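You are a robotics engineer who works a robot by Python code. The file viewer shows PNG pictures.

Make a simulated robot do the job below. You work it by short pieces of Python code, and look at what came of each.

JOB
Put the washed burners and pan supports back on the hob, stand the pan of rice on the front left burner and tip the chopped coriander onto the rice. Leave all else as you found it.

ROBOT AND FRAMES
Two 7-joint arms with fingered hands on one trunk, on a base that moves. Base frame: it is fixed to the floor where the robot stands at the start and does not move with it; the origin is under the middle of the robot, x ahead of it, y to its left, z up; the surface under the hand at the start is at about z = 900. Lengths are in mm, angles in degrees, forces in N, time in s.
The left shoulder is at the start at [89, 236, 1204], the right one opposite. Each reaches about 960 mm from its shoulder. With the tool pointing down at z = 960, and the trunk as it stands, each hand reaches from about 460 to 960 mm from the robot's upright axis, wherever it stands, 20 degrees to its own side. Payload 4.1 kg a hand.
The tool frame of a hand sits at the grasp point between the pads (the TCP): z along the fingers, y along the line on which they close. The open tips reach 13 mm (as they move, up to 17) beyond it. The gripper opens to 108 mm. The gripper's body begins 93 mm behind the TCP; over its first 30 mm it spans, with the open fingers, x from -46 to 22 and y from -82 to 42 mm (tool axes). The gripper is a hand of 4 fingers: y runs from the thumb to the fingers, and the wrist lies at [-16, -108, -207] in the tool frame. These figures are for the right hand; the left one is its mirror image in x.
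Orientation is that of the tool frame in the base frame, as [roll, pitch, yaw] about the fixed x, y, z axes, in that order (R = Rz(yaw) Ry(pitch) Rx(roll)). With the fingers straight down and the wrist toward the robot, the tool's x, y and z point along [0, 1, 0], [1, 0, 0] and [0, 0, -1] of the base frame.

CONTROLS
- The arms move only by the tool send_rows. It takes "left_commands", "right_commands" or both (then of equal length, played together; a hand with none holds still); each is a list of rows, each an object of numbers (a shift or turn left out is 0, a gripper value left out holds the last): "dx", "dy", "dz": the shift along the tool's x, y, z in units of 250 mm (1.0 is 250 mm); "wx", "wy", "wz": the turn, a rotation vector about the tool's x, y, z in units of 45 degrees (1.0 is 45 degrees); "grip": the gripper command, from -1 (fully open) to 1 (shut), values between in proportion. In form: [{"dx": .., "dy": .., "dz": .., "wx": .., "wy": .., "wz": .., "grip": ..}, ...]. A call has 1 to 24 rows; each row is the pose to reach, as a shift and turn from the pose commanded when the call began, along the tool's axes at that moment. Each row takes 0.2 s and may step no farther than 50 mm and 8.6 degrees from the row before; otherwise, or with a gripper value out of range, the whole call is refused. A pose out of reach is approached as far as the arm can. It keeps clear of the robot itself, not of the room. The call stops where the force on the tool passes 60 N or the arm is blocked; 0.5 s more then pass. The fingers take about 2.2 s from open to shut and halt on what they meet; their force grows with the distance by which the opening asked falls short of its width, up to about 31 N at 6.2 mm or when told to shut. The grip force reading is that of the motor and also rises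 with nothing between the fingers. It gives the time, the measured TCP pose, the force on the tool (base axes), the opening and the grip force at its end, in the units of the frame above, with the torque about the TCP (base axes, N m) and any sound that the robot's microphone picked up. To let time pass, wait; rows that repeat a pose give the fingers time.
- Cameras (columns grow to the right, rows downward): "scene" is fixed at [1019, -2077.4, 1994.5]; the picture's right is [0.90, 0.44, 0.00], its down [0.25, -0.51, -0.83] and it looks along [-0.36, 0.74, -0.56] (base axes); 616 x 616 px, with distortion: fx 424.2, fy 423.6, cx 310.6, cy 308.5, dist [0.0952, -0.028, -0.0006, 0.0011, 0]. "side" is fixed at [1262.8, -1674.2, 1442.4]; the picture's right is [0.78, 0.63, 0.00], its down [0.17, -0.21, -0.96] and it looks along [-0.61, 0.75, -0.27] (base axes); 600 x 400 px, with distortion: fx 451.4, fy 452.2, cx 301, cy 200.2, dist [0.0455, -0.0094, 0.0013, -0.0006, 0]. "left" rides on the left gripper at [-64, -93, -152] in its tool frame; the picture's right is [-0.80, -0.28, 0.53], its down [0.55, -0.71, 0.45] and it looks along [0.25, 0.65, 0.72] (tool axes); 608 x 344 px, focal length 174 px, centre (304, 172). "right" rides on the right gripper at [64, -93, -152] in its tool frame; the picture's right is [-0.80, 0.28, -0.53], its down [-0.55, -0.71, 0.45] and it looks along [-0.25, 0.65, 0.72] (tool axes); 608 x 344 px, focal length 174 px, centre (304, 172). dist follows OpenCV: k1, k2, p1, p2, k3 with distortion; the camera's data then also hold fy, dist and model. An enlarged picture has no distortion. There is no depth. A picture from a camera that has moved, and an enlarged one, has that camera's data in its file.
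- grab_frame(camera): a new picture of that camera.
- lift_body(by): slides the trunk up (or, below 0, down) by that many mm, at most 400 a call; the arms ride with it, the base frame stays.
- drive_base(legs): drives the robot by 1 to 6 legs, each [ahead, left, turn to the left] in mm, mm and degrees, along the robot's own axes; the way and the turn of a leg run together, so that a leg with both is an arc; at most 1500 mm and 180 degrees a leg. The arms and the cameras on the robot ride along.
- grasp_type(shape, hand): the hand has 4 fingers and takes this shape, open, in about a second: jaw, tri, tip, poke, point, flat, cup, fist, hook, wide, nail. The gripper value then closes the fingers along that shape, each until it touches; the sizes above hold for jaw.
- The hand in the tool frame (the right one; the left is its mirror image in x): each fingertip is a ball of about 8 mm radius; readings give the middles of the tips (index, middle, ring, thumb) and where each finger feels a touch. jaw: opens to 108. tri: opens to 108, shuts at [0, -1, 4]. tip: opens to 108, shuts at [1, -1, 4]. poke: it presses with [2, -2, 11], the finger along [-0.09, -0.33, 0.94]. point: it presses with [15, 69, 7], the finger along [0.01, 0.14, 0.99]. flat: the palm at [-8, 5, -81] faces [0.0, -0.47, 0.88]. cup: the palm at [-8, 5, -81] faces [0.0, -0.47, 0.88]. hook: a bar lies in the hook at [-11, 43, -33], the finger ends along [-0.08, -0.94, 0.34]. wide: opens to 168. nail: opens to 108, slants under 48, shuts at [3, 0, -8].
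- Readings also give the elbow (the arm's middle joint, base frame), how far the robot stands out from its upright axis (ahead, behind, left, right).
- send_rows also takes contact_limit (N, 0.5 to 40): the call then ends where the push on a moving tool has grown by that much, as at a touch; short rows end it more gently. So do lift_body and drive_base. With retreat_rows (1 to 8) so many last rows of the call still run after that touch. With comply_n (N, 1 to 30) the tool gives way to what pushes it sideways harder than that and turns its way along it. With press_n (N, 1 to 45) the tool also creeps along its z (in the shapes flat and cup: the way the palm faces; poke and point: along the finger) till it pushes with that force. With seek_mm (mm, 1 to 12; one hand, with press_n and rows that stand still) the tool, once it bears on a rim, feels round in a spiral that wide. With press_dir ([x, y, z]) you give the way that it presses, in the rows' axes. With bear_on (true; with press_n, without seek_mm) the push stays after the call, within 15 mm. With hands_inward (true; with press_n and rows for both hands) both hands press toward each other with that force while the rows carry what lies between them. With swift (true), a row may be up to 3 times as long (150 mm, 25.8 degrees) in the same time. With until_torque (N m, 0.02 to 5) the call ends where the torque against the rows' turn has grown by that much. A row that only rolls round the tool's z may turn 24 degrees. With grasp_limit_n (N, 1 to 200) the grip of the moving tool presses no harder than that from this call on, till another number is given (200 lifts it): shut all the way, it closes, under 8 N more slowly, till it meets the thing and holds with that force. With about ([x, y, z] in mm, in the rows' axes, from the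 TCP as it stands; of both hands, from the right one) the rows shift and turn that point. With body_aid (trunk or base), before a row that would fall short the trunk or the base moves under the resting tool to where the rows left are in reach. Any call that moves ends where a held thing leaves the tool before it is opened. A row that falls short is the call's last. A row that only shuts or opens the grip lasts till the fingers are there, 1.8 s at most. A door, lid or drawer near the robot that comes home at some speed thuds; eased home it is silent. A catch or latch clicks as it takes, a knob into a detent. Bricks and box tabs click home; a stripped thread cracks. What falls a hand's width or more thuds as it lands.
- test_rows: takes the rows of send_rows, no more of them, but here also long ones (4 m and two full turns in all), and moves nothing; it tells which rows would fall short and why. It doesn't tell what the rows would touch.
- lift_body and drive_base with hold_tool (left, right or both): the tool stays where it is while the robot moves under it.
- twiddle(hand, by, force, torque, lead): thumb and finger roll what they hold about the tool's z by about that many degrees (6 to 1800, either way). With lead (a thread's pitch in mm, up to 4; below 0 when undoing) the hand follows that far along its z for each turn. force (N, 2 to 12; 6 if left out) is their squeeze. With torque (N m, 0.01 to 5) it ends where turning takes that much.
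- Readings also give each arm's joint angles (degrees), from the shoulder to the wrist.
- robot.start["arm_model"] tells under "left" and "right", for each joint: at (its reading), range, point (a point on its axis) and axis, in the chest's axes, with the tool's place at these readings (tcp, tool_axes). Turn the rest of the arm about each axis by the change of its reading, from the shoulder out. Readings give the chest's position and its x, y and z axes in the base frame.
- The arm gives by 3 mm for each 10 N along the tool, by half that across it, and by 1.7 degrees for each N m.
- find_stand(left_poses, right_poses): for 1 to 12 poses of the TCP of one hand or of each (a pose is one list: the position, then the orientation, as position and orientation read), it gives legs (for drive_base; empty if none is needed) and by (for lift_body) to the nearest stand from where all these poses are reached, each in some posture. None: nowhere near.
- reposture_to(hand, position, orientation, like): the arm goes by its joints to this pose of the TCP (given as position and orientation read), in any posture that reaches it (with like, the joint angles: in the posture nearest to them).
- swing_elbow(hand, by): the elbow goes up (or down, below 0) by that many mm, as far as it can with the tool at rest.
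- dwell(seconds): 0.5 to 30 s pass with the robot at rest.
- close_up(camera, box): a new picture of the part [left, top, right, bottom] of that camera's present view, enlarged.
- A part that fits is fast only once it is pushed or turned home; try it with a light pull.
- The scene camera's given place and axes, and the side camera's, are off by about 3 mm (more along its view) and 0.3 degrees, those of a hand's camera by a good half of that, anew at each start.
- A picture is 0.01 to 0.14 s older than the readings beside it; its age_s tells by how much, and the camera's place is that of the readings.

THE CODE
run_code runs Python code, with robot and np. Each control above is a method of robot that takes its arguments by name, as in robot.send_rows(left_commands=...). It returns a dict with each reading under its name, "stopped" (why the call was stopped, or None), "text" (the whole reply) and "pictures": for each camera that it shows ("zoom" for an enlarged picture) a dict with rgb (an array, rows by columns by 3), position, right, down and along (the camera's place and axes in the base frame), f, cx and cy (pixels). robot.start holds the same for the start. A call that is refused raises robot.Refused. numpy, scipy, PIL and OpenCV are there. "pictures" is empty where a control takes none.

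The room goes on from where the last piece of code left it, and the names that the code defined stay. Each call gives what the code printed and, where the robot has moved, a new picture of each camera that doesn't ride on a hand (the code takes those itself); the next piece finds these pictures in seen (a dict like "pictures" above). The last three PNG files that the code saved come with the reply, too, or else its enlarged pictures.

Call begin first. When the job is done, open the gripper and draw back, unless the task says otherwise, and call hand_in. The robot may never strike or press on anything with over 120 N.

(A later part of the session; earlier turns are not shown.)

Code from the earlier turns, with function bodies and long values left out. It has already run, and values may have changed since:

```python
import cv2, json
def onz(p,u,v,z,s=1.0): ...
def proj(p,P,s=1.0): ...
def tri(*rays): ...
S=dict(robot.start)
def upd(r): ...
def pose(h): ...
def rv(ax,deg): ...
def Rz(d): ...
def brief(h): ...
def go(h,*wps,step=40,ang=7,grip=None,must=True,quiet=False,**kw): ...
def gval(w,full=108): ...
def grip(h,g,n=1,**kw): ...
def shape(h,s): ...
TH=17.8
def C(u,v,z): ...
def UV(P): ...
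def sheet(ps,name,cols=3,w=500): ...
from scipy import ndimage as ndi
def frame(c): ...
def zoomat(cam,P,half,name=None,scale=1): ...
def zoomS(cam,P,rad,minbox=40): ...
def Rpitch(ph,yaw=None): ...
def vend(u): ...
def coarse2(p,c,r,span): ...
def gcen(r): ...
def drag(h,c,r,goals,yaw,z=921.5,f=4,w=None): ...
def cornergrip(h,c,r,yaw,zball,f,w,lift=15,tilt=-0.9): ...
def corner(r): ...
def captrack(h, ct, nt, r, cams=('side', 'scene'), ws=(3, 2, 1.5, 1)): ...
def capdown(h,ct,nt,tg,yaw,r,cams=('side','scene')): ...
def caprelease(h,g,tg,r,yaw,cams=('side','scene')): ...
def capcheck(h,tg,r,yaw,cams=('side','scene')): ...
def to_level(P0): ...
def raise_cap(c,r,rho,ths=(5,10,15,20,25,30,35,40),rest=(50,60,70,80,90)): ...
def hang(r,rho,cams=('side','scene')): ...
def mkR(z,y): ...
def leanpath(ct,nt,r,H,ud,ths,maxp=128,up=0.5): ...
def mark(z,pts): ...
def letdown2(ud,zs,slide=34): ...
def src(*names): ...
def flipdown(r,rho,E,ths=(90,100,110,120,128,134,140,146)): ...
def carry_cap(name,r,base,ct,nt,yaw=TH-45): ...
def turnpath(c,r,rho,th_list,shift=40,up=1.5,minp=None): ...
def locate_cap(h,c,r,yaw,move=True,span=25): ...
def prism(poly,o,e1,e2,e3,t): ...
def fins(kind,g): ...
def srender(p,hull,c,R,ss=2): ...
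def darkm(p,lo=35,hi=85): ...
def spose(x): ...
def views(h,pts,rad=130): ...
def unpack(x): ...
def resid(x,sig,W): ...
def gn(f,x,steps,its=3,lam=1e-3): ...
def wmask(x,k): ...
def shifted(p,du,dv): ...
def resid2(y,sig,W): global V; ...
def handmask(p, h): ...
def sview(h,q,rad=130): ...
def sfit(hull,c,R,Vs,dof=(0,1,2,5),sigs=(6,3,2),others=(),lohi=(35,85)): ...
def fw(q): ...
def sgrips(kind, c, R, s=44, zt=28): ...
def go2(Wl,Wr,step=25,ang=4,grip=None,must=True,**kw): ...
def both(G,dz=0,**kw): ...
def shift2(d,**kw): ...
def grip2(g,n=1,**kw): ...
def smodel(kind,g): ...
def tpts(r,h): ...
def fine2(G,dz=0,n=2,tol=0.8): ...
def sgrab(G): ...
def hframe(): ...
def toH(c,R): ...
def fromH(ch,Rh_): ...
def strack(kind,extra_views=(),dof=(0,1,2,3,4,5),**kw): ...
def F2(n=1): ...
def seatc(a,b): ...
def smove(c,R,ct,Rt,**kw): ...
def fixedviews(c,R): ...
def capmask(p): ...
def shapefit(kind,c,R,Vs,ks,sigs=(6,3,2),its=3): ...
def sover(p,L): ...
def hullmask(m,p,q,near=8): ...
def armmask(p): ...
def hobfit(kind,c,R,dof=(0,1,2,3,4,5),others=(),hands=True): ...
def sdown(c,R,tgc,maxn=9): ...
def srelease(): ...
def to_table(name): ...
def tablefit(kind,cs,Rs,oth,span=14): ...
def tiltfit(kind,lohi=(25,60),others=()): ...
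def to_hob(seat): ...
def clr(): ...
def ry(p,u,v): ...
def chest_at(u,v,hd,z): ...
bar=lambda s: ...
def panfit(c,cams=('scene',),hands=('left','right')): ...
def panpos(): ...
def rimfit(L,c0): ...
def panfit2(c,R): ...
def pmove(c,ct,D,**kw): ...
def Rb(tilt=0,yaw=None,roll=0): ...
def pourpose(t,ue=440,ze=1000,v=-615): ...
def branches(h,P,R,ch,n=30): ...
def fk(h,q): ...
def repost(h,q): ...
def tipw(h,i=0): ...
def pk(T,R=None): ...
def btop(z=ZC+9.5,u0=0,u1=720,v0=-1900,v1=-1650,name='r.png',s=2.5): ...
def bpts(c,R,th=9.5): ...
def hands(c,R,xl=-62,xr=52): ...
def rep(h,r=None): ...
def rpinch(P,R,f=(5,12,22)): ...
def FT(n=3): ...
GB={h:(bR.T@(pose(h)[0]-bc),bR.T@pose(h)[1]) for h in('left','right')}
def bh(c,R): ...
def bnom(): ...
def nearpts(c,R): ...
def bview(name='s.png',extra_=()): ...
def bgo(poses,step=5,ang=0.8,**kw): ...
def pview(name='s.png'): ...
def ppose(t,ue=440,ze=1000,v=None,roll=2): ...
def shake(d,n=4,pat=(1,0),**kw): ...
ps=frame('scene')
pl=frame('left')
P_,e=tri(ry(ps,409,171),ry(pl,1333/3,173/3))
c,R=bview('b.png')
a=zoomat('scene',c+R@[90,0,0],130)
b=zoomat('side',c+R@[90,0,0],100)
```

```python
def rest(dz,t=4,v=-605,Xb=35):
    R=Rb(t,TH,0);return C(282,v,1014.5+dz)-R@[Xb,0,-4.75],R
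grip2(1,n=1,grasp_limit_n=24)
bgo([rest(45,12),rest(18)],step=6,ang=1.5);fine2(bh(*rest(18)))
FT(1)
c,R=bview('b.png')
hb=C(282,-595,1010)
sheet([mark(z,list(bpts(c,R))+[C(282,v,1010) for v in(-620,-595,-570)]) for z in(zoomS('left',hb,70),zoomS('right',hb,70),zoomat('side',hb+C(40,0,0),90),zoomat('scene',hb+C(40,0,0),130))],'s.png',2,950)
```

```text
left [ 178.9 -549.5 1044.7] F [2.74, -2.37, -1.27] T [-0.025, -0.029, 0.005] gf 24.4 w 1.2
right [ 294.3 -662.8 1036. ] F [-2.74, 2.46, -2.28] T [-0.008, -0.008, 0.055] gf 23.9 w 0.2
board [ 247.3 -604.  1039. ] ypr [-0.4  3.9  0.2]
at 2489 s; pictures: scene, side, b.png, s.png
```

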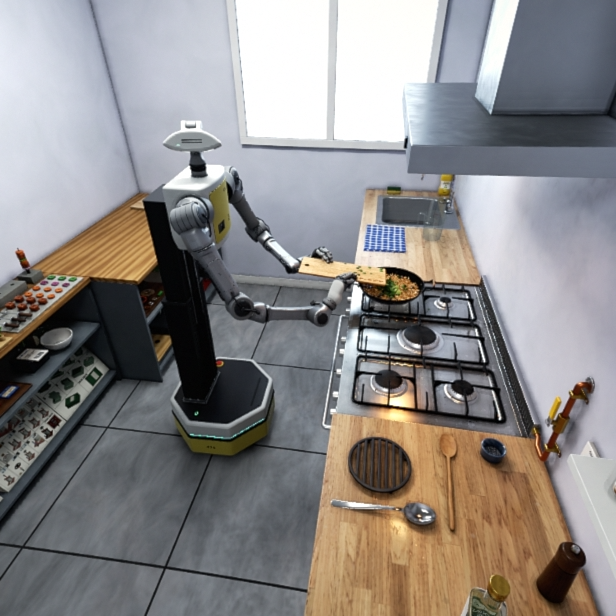

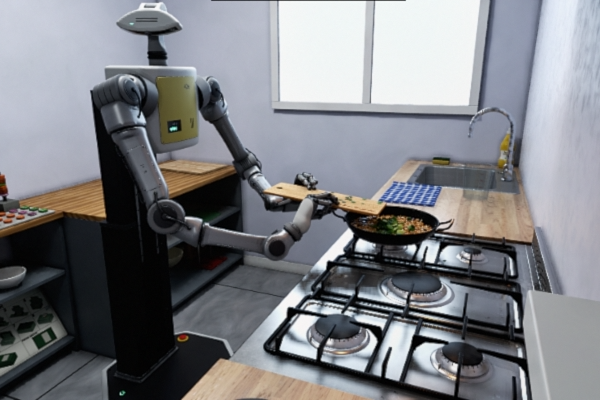

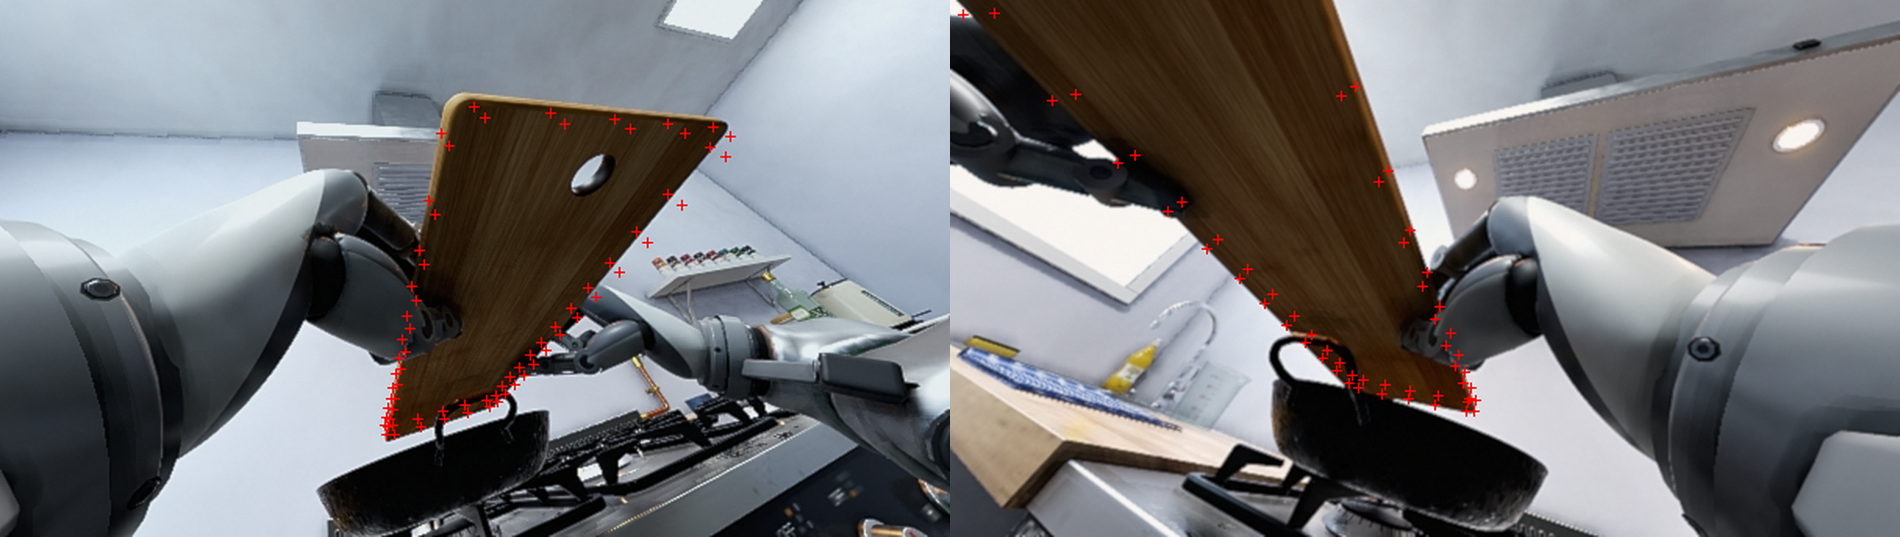

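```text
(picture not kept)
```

```python
def Fz(n=1):
    upd(robot.dwell(seconds=n));return [S[h+'_mean force'][2] for h in GB]
bgo([rest(4,3,-606)],step=3)
for dz in (2,0,-1.5,-3,-4.5,-6):
    bgo([rest(dz,3,-606)],step=2);f=Fz();print(dz,f,round(UV(bnom()[0])[2],1))
    if sum(f)>-1.6: break
FT(1)
c,R=bnom()
sheet([mark(z,list(bpts(c,R))+[C(282,v,1010) for v in(-620,-595,-570)]) for z in(zoomS('left',hb,70),zoomS('right',hb,70))],'s.png',2,950)
```

```text
2 [-1.18, -1.95] 1023.0
0 [-1.14, -2.4] 1021.1
-1.5 [-0.16, -1.49] 1020.5
-3 [0.29, 1.07] 1016.9
left [ 177.9 -551.8 1021.8] F [0.84, -0.21, 0.25] T [0.014, -0.088, 0.0] gf 24.4 w 1.9
right [ 294.  -664.4 1014.3] F [0.07, 0.48, 1.62] T [0.016, -0.031, -0.025] gf 24.4 w 1.0
at 2499 s; pictures: scene, side, s.png
```

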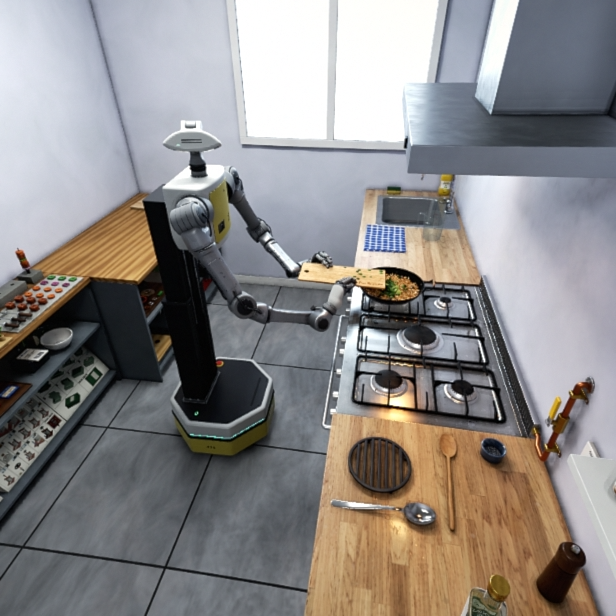

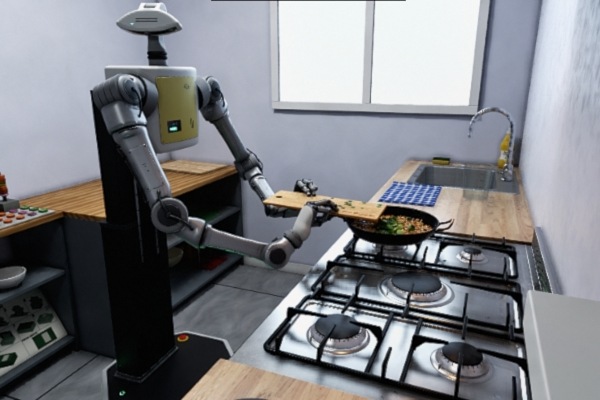

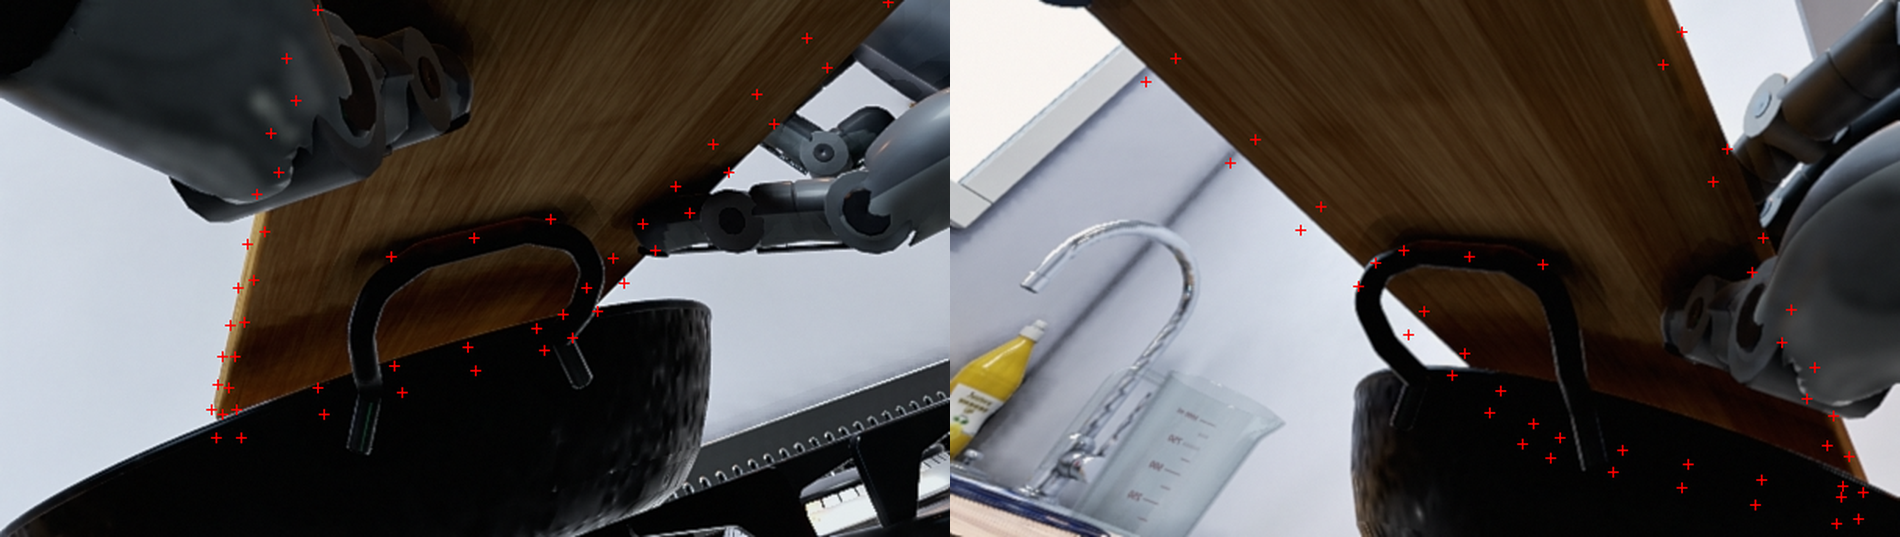

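```python
Pl,Rl=pose('left');Pr,Rr=pose('right')
go2([(Pl+[0,0,3],Rl)],[(Pr+[0,0,2],Rr)],step=1.5);FT(1)
grip('left',1,n=1,grasp_limit_n=30)
RGP=pose('right');LGP=pose('left')
grip('right',1,n=1,grasp_limit_n=6);rep('right');rep('left')
grip('right',gval(8),n=2);rep('right');rep('left')
grip('right',gval(15),n=2);rep('right');rep('left')
robot.dwell(seconds=2)
c,R=bnom()
sheet([mark(z,list(bpts(c,R))) for z in(zoomS('left',hb,110),zoomS('right',hb,110),zoomat('side',hb+C(40,0,0),100),zoomat('scene',hb+C(40,0,0),150))],'s.png',2,950)
```

```text
left [ 177.3 -551.7 1025.1] F [1.37, -1.39, -1.74] T [-0.008, -0.008, 0.0] gf 24.2 w 1.2
right [ 295.3 -664.5 1014.5] F [-1.25, 1.21, -1.42] T [0.019, 0.026, 0.025] gf 24.3 w 0.7
right [ 294.4 -665.3 1016. ] w 1.0 gf 6.0 F [-0.9  0.8 -1.3] T [ 0. -0.  0.] tips [[290.8, -657.0, 1023.7], [305.0, -668.8, 1024.6], [296.2, -661.9, 1003.7]] touch [[291.0, -656.0, 1019.0], [306.0, -668.0, 1018.0], None, [295.0, -663.0, 1010.0]]
left [ 177.1 -551.5 1025.3] w 1.4 gf 30.2 F [ 1.3 -1.2 -1.2] T [ 0.  -0.1  0. ] tips [[174.8, -560.1, 1033.6], [187.4, -547.2, 1032.8], [177.3, -554.5, 1014.2]] touch [[175.0, -560.0, 1028.0], [188.0, -547.0, 1028.0], None, [178.0, -554.0, 1020.0]]
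right [ 294.6 -666.5 1016.2] w 8.4 gf 0.2 F [-0.3 -0.  -0.7] T [0. 0. 0.] tips [[290.6, -656.9, 1028.8], [304.6, -669.2, 1027.7], [296.6, -663.4, 1002.9]] touch [None, None, None, [297.0, -663.0, 1008.0]]
left [ 178.2 -551.  1024.6] w 0.0 gf 30.0 F [ 0.4  0.3 -0.9] T [-0. -0. -0.] tips [[175.0, -561.7, 1033.3], [187.7, -548.6, 1031.7], [179.0, -554.5, 1014.2]] touch [[174.0, -560.0, 1027.0], [187.0, -548.0, 1027.0], None, [179.0, -554.0, 1019.0]]
right [ 294.7 -666.5 1016.2] w 15.2 gf 0.0 F [-0.2 -0.1 -0.4] T [-0.  0.  0.] tips [[290.5, -656.4, 1030.8], [305.1, -669.8, 1031.0], [295.7, -664.5, 999.6]] touch [None, None, None, [297.0, -664.0, 1006.0]]
left [ 178.1 -551.1 1024.8] w 0.7 gf 29.5 F [ 0.7 -0.2 -1. ] T [ 0.  -0.1 -0. ] tips [[173.9, -561.1, 1033.8], [188.7, -545.7, 1032.2], [178.9, -554.5, 1014.4]] touch [[174.0, -561.0, 1028.0], [190.0, -546.0, 1027.0], None, [179.0, -554.0, 1020.0]]
at 2513 s; pictures: scene, side, s.png
```

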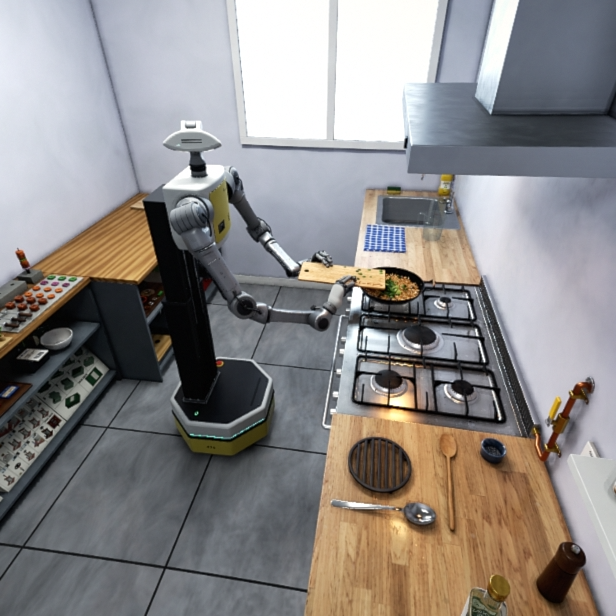

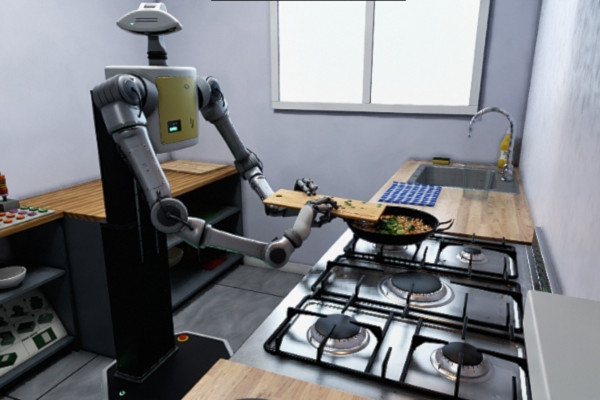

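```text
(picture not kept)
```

```python
AX=C(0.87,-0.49,0)
Pl,Rl=pose('left')
for a in (-3,-6):
    go('left',(Pl,rv(AX,a)@Rl),ang=0.7);rep('left');rep('right')
grip('right',gval(26),n=2);rep('right');robot.dwell(seconds=3);rep('right');FT(1)
sheet([mark(z,list(bpts(c,R))) for z in(zoomS('left',hb,110),zoomS('right',hb,110),zoomat('side',hb+C(40,0,0),100))],'s.png',2,950)
```

```text
left [ 177.7 -552.  1025.6] w 0.1 gf 30.4 F [ 0.7 -0.3 -0.9] T [-0. -0.  0.] tips [[170.9, -564.4, 1032.7], [187.8, -547.7, 1034.0], [177.4, -555.4, 1013.9]] touch [[170.0, -564.0, 1028.0], [187.0, -549.0, 1029.0], None, [179.0, -555.0, 1019.0]]
right [ 294.7 -666.4 1016.4] w 14.7 gf 0.1 F [-0.2  0.1 -0.1] T [ 0.   0.  -0.1] tips [[290.6, -656.3, 1031.0], [305.1, -669.7, 1031.2], [295.8, -664.4, 999.8]] touch [None, None, None, None]
left [ 178.8 -549.9 1025. ] w 0.4 gf 29.9 F [-0.1 -0.2 -0.3] T [ 0.1 -0.1  0. ] tips [[173.7, -560.1, 1033.6], [187.8, -546.6, 1032.7], [179.0, -553.7, 1015.4]] touch [[175.0, -560.0, 1028.0], [189.0, -546.0, 1028.0], None, [180.0, -553.0, 1020.0]]
right [ 294.6 -666.5 1016.3] w 14.7 gf 0.1 F [-0.1 -0.1 -0.1] T [ 0. -0. -0.] tips [[290.4, -656.4, 1030.9], [305.0, -669.7, 1031.1], [295.6, -664.4, 999.7]] touch [None, None, None, None]
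right [ 294.6 -666.5 1016.4] w 24.3 gf 0.1 F [-0.3 -0.1  0.2] T [ 0.  0. -0.] tips [[290.2, -656.5, 1036.6], [305.3, -669.6, 1037.0], [296.6, -664.5, 995.7]] touch [None, None, None, None]
right [ 294.5 -666.5 1016.4] w 24.3 gf 0.0 F [-0.1  0.  -0.3] T [-0. -0. -0.] tips [[290.2, -656.6, 1036.6], [305.2, -669.7, 1037.0], [296.5, -664.6, 995.7]] touch [None, None, None, None]
left [ 178.7 -550.  1025.1] F [-0.17, -0.41, -0.5] T [0.085, -0.111, -0.02] gf 29.6 w 0.8
right [ 294.5 -666.5 1016.4] F [-0.23, -0.07, -0.14] T [0.0, -0.016, -0.025] gf 0.0 w 24.3
at 2527 s; pictures: scene, side, s.png
```

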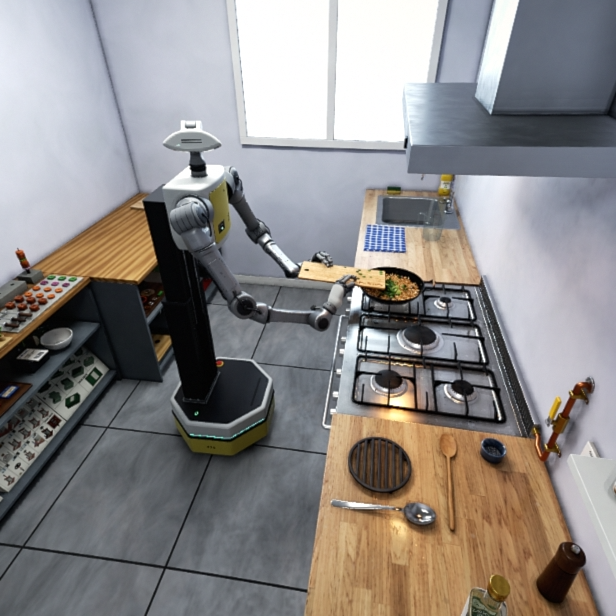

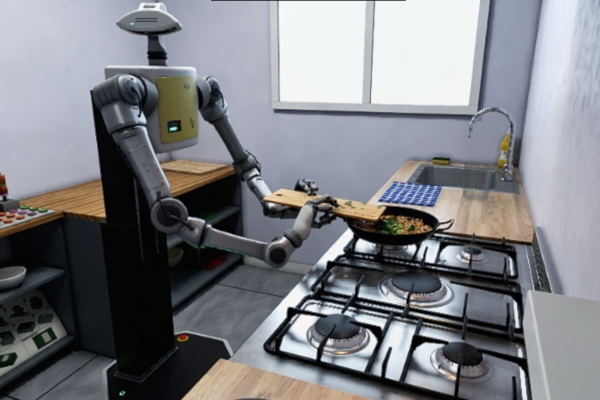

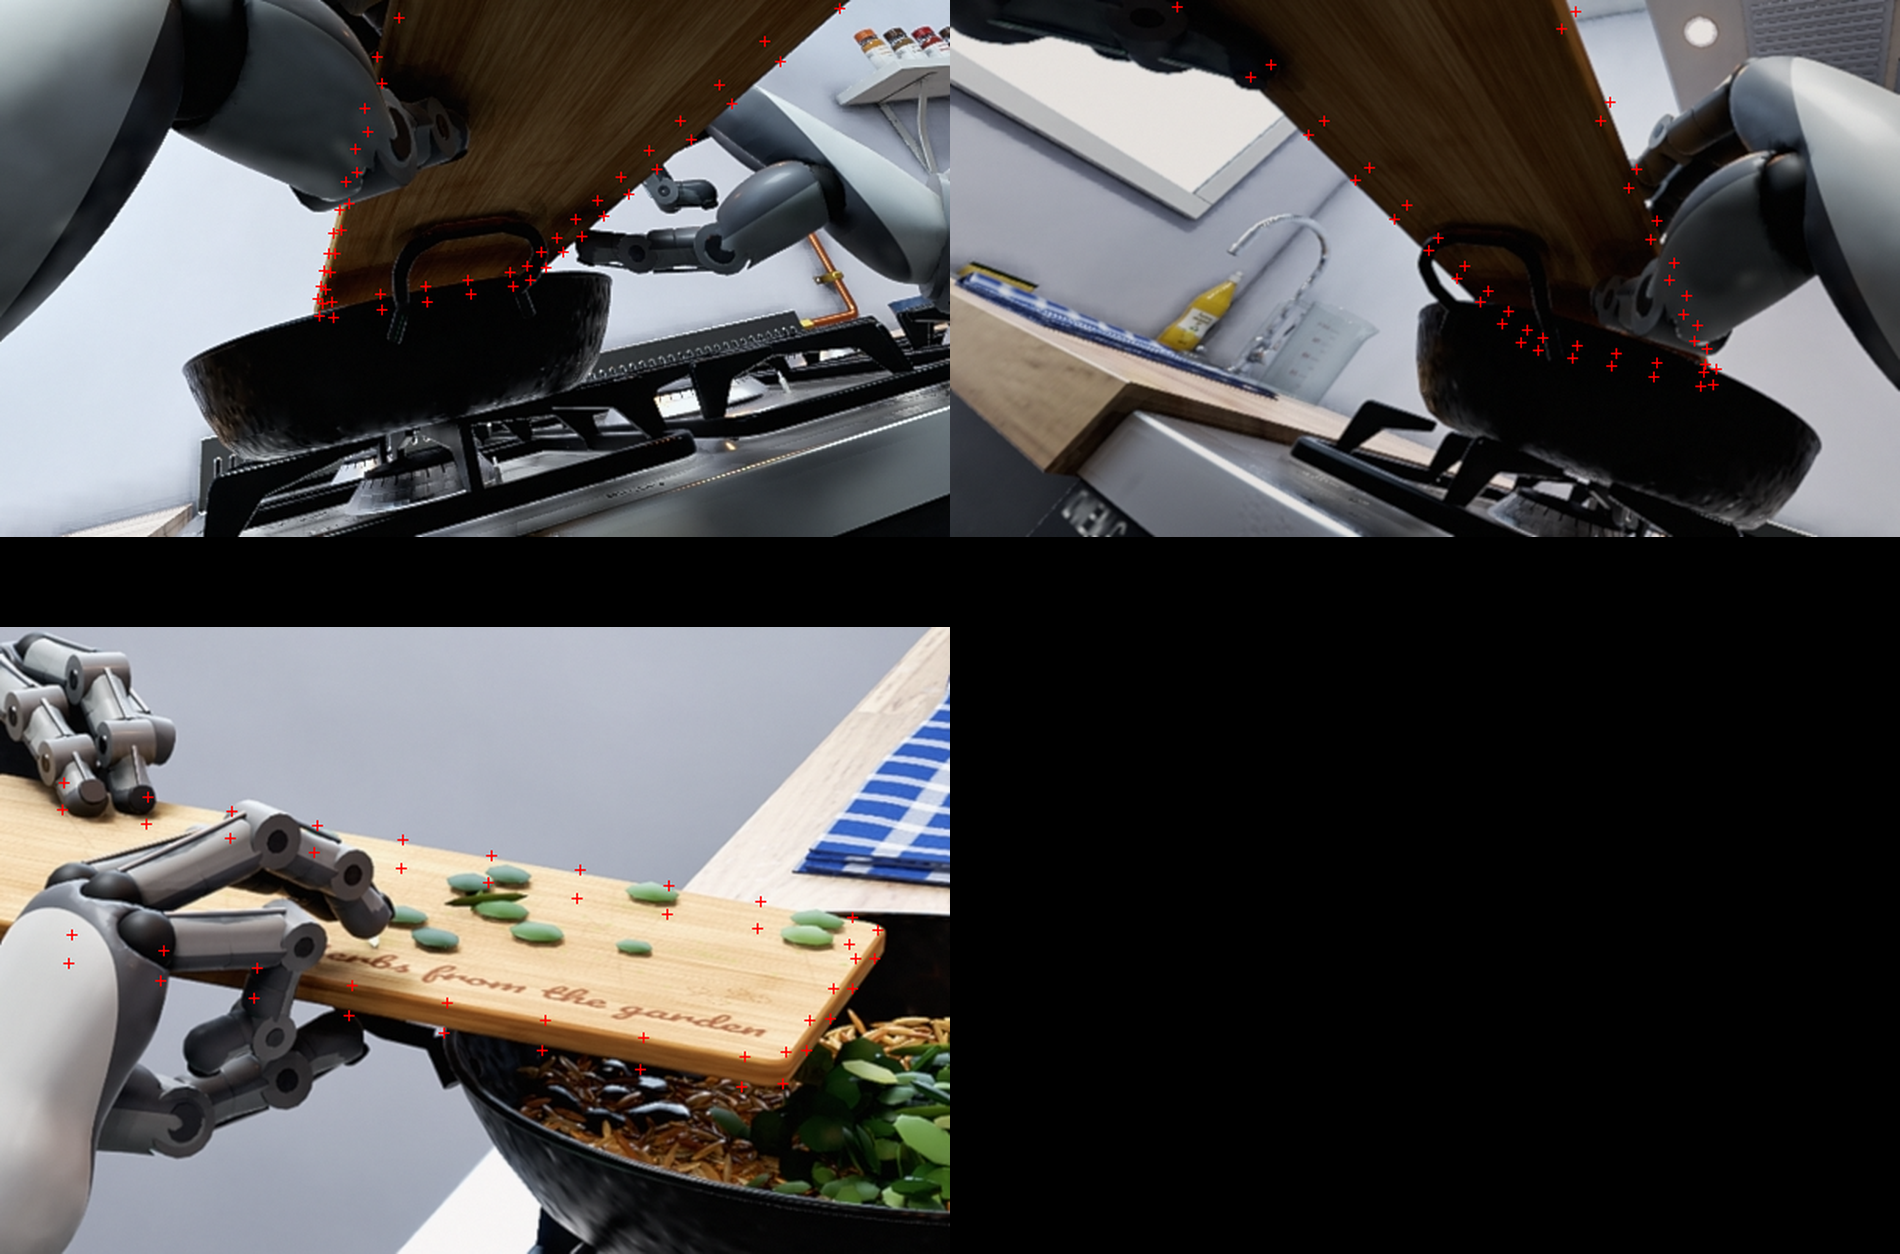

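```python
z1=zoomS('right',hb,110)
robot.dwell(seconds=12);FT(1)
z2=zoomS('right',hb,110)
print(np.abs(np.asarray(z1['rgb'],float)-np.asarray(z2['rgb'],float)).mean())
r=upd(robot.dwell(seconds=0.5));print(tpts(r,'right'))
if tpts(r,'right')[3] is None:
    P,R=pose('right');RFREE=(P,R)
    go('right',(P-R[:,2]*55,R),step=6)
    P2=pose('right')[0]
    go('right',(P2+C(-10,-30,20),R),(C(260,-760,1100),Rpitch(20,TH+35)),step=15,ang=5)
    shape('right','poke')
sheet([z1,z2,zoomat('side',hb+C(40,0,0),100),zoomat('scene',hb+C(40,0,0),150)],'s.png',2,900)
brief('right')
```

```text
left [ 179.  -551.1 1024.1] F [-0.36, 0.05, -0.37] T [0.1, -0.08, -0.03] gf 30.1 w 0.0
right [ 294.6 -666.5 1016.4] F [0.01, 0.06, -0.04] T [0.006, 0.003, 0.01] gf 0.0 w 24.3
5.32937130252958
[None, None, None, None]
right P [ 479.  -643.9 1100. ] O [109.9   0.2 142.4] F [-0.5 -0.3 -1.1] T [0.0, 0.0, 0.02] w 0.0 gf 0.1 q [  8  20 -24 101 -12  10  35]
at 2547 s; pictures: scene, side, s.png
```

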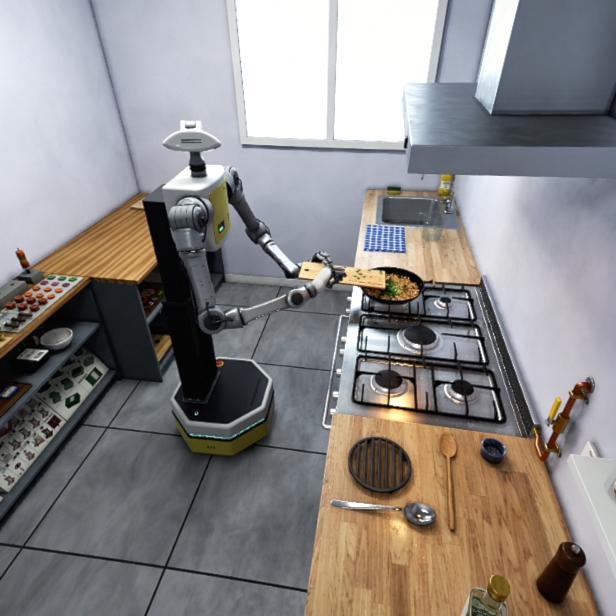

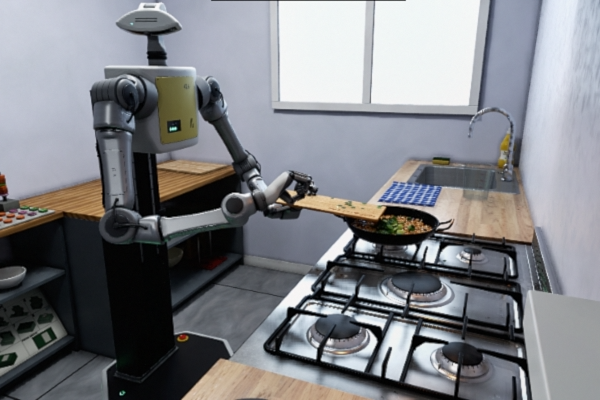

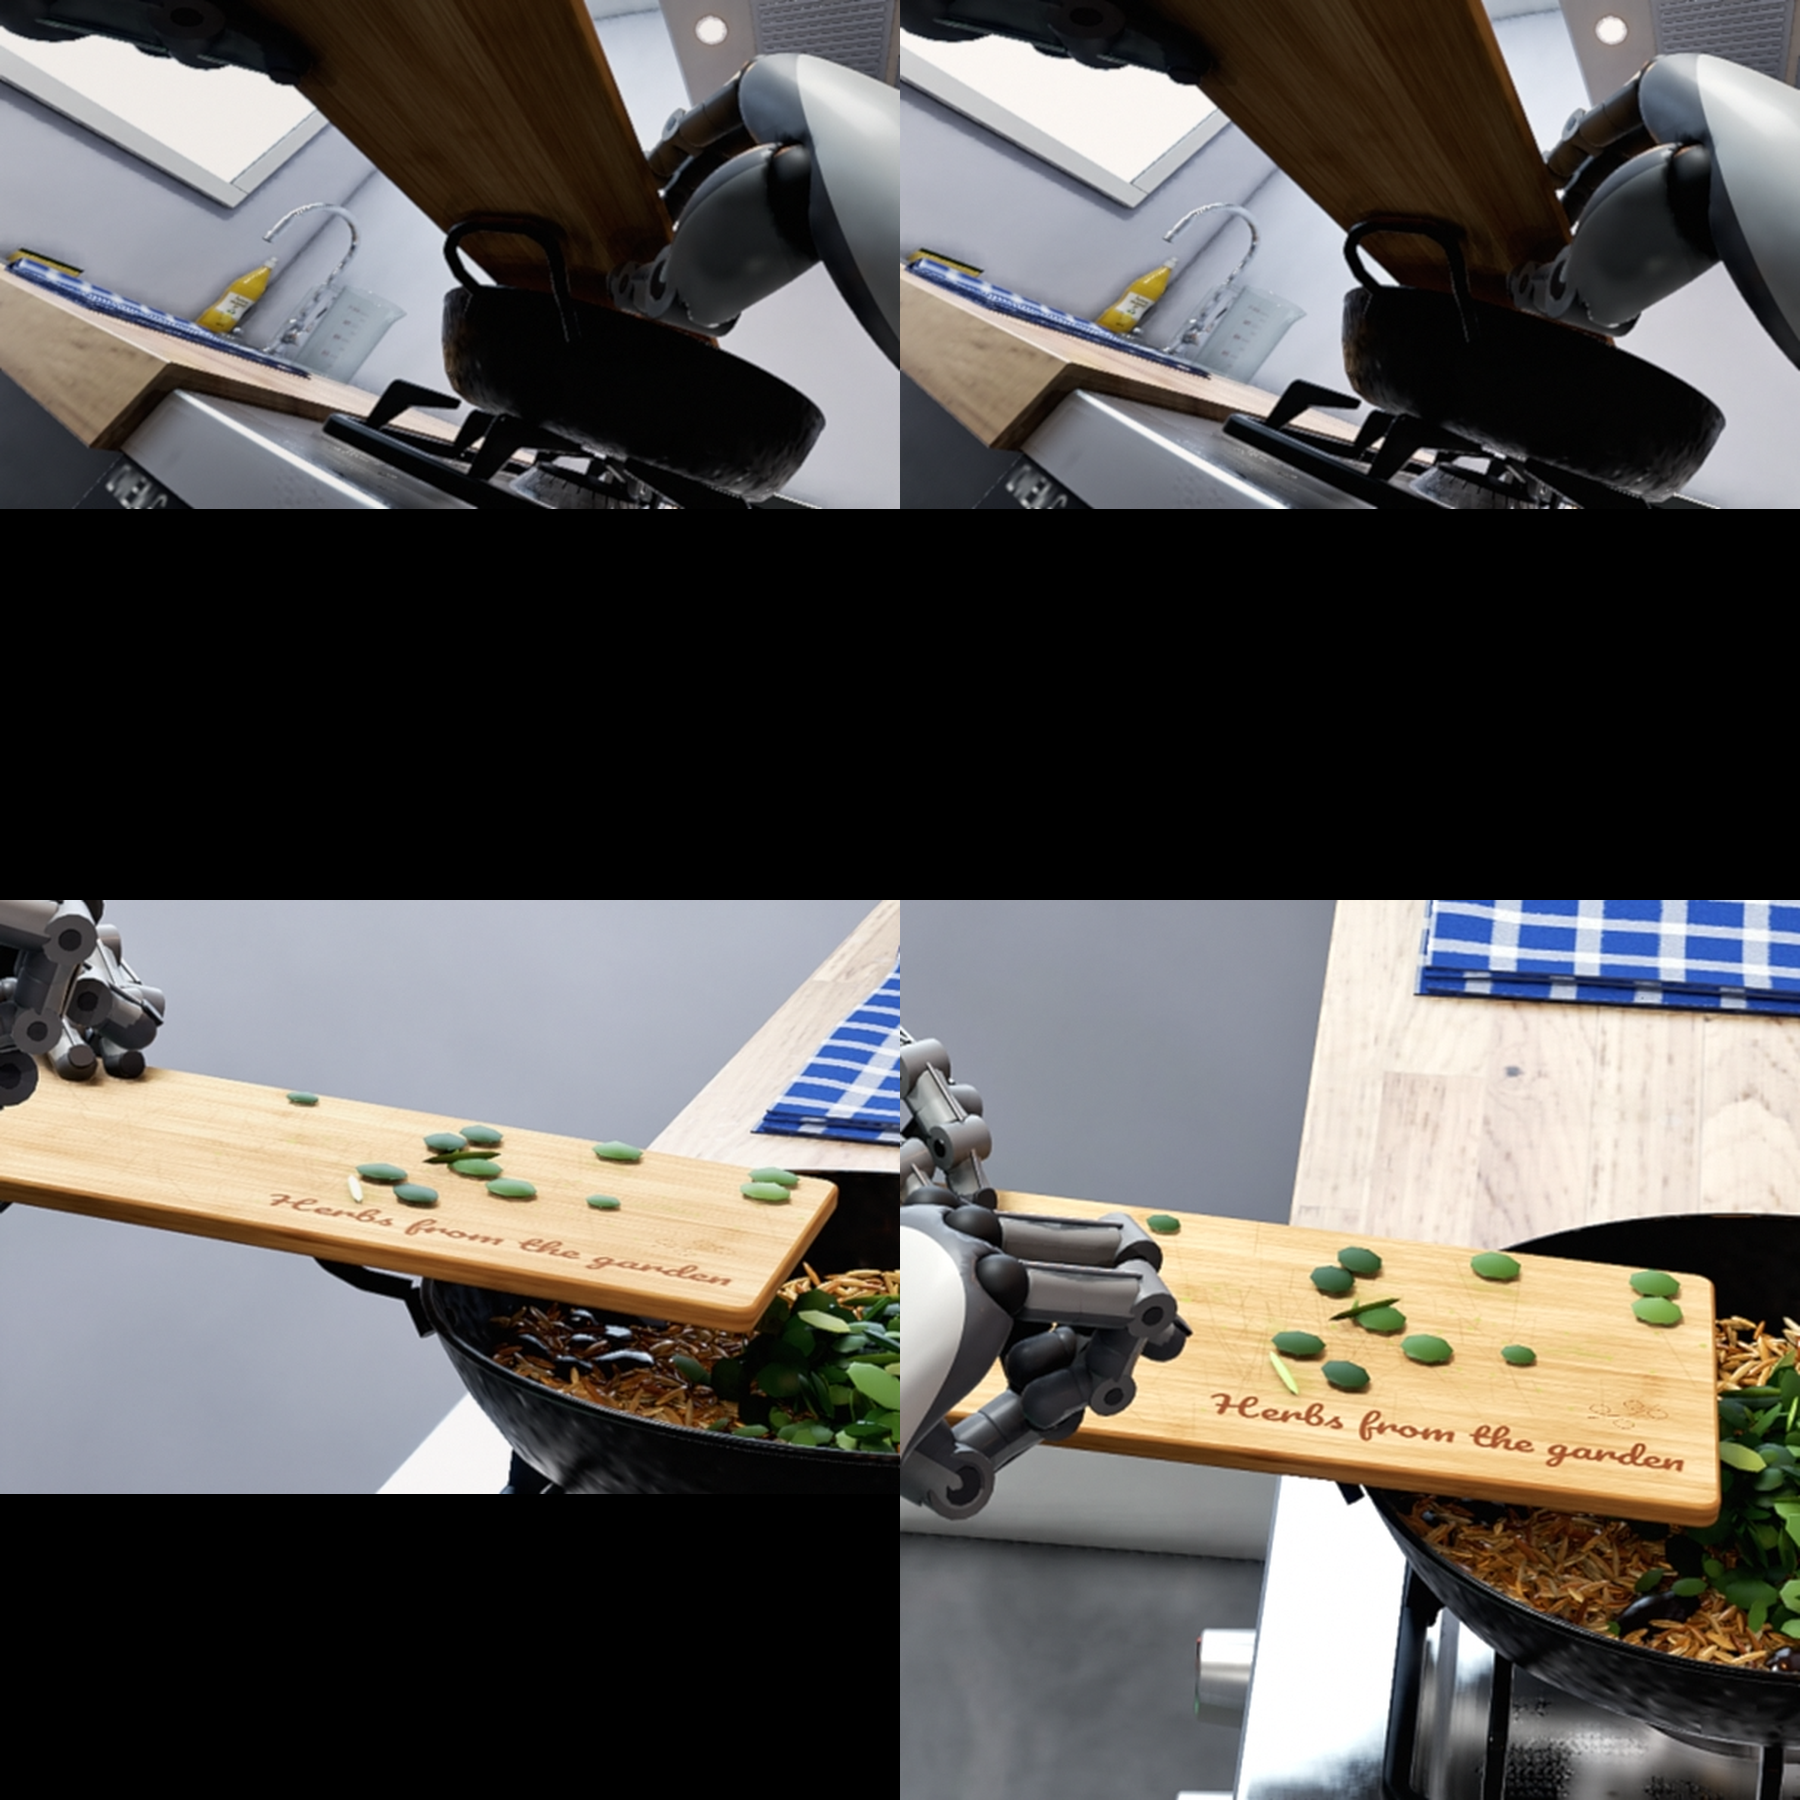

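```python
RS=Rpitch(68,TH+28)
go('right',pk(C(330,-720,1100),Rpitch(45,TH+30)),pk(C(380,-680,1075),RS),step=20,ang=5)
brief('right');print(np.round(UV(np.array(S['right_elbow']))))
def plane(u,v,p=None):
    p=PLN if p is None else p;return p[0]+p[1]*(u-360)+p[2]*(v+600)
PLN=np.array([1018.,-0.06,0.])
def onplane(p,x,y,h=0):
    z=1018.
    for i in range(4): P=UV(onz(p,x,y,z));z=plane(P[0],P[1])+h
    return P
def leafmap(cam='right',zoom=True,name='r.png'):
    p=zoomS(cam,C(350,-595,1018),105) if cam=='right' else zoomat(cam,C(350,-595,1018),110)
    U,Vv=np.meshgrid(np.arange(230,470,0.25),np.arange(-510,-700,-0.25))
    Pw=np.stack([U.ravel(),Vv.ravel(),plane(U.ravel(),Vv.ravel())+1.5],1)@Rz(TH).T
    uv=proj(p,Pw).reshape(*U.shape,2).astype(np.float32)
    im=cv2.remap(np.asarray(p['rgb']).astype(np.uint8),uv[...,0],uv[...,1],cv2.INTER_CUBIC)
    f=im.astype(float);m=(f[...,1]>f[...,0]*1.08+2)&(f[...,1]>f[...,2]*1.05)
    m=ndi.binary_opening(m,iterations=2);lab,n=ndi.label(m);out=[]
    for k in range(1,n+1):
        a=(lab==k);ar=a.sum()/16
        if ar>12: out.append((round(U[a].mean(),1),round(Vv[a].mean(),1),round(2*np.sqrt(ar/np.pi),1)))
    for u in range(240,470,20):
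        cv2.putText(im,str(u),(int((u-230)*4)-14,12),0,0.45,(255,0,0),1)
        for v in range(-520,-700,-20): cv2.drawMarker(im,(int((u-230)*4),int((-510-v)*4)),(255,0,0),cv2.MARKER_CROSS,5)
    for v in range(-520,-700,-20): cv2.putText(im,str(v),(0,int((-510-v)*4)+4),0,0.45,(255,0,0),1)
    return im,[tuple(map(float,o)) for o in out]
im,L=leafmap();print(L);im2,L2=leafmap('scene');print(L2)
sheet([im,im2,frame('right')],'s.png',2,960)
```

```text
right P [ 570.  -532.4 1076.4] O [158.2   0.  136. ] F [-0.2 -0.8  0.1] T [-0.02, 0.0, 0.0] w 0.0 gf 0.0 q [ 49  31 -52  92  21 -48  43]
[  -11. -1016.  1172.]
[(445.4, -539.2, 12.4), (414.8, -543.8, 14.3), (362.8, -544.9, 15.1), (252.6, -543.7, 10.5), (314.6, -560.7, 20.5), (415.8, -561.5, 14.1), (326.1, -589.1, 16.1), (457.9, -602.3, 12.9), (371.7, -601.3, 9.2), (342.6, -605.3, 15.4), (301.8, -613.1, 14.6), (461.6, -622.4, 12.5), (317.9, -629.1, 14.3), (437.1, -655.7, 5.7)]
[(417.5, -554.4, 23.9), (366.9, -545.4, 12.1), (251.8, -544.4, 10.8), (308.9, -570.8, 12.4), (326.4, -590.0, 17.6), (372.7, -603.6, 10.8), (342.8, -606.8, 16.5), (447.5, -634.5, 33.0), (301.0, -613.6, 15.5), (317.2, -629.9, 15.2), (445.5, -685.3, 23.6)]
at 2550 s; pictures: scene, side, s.png
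```

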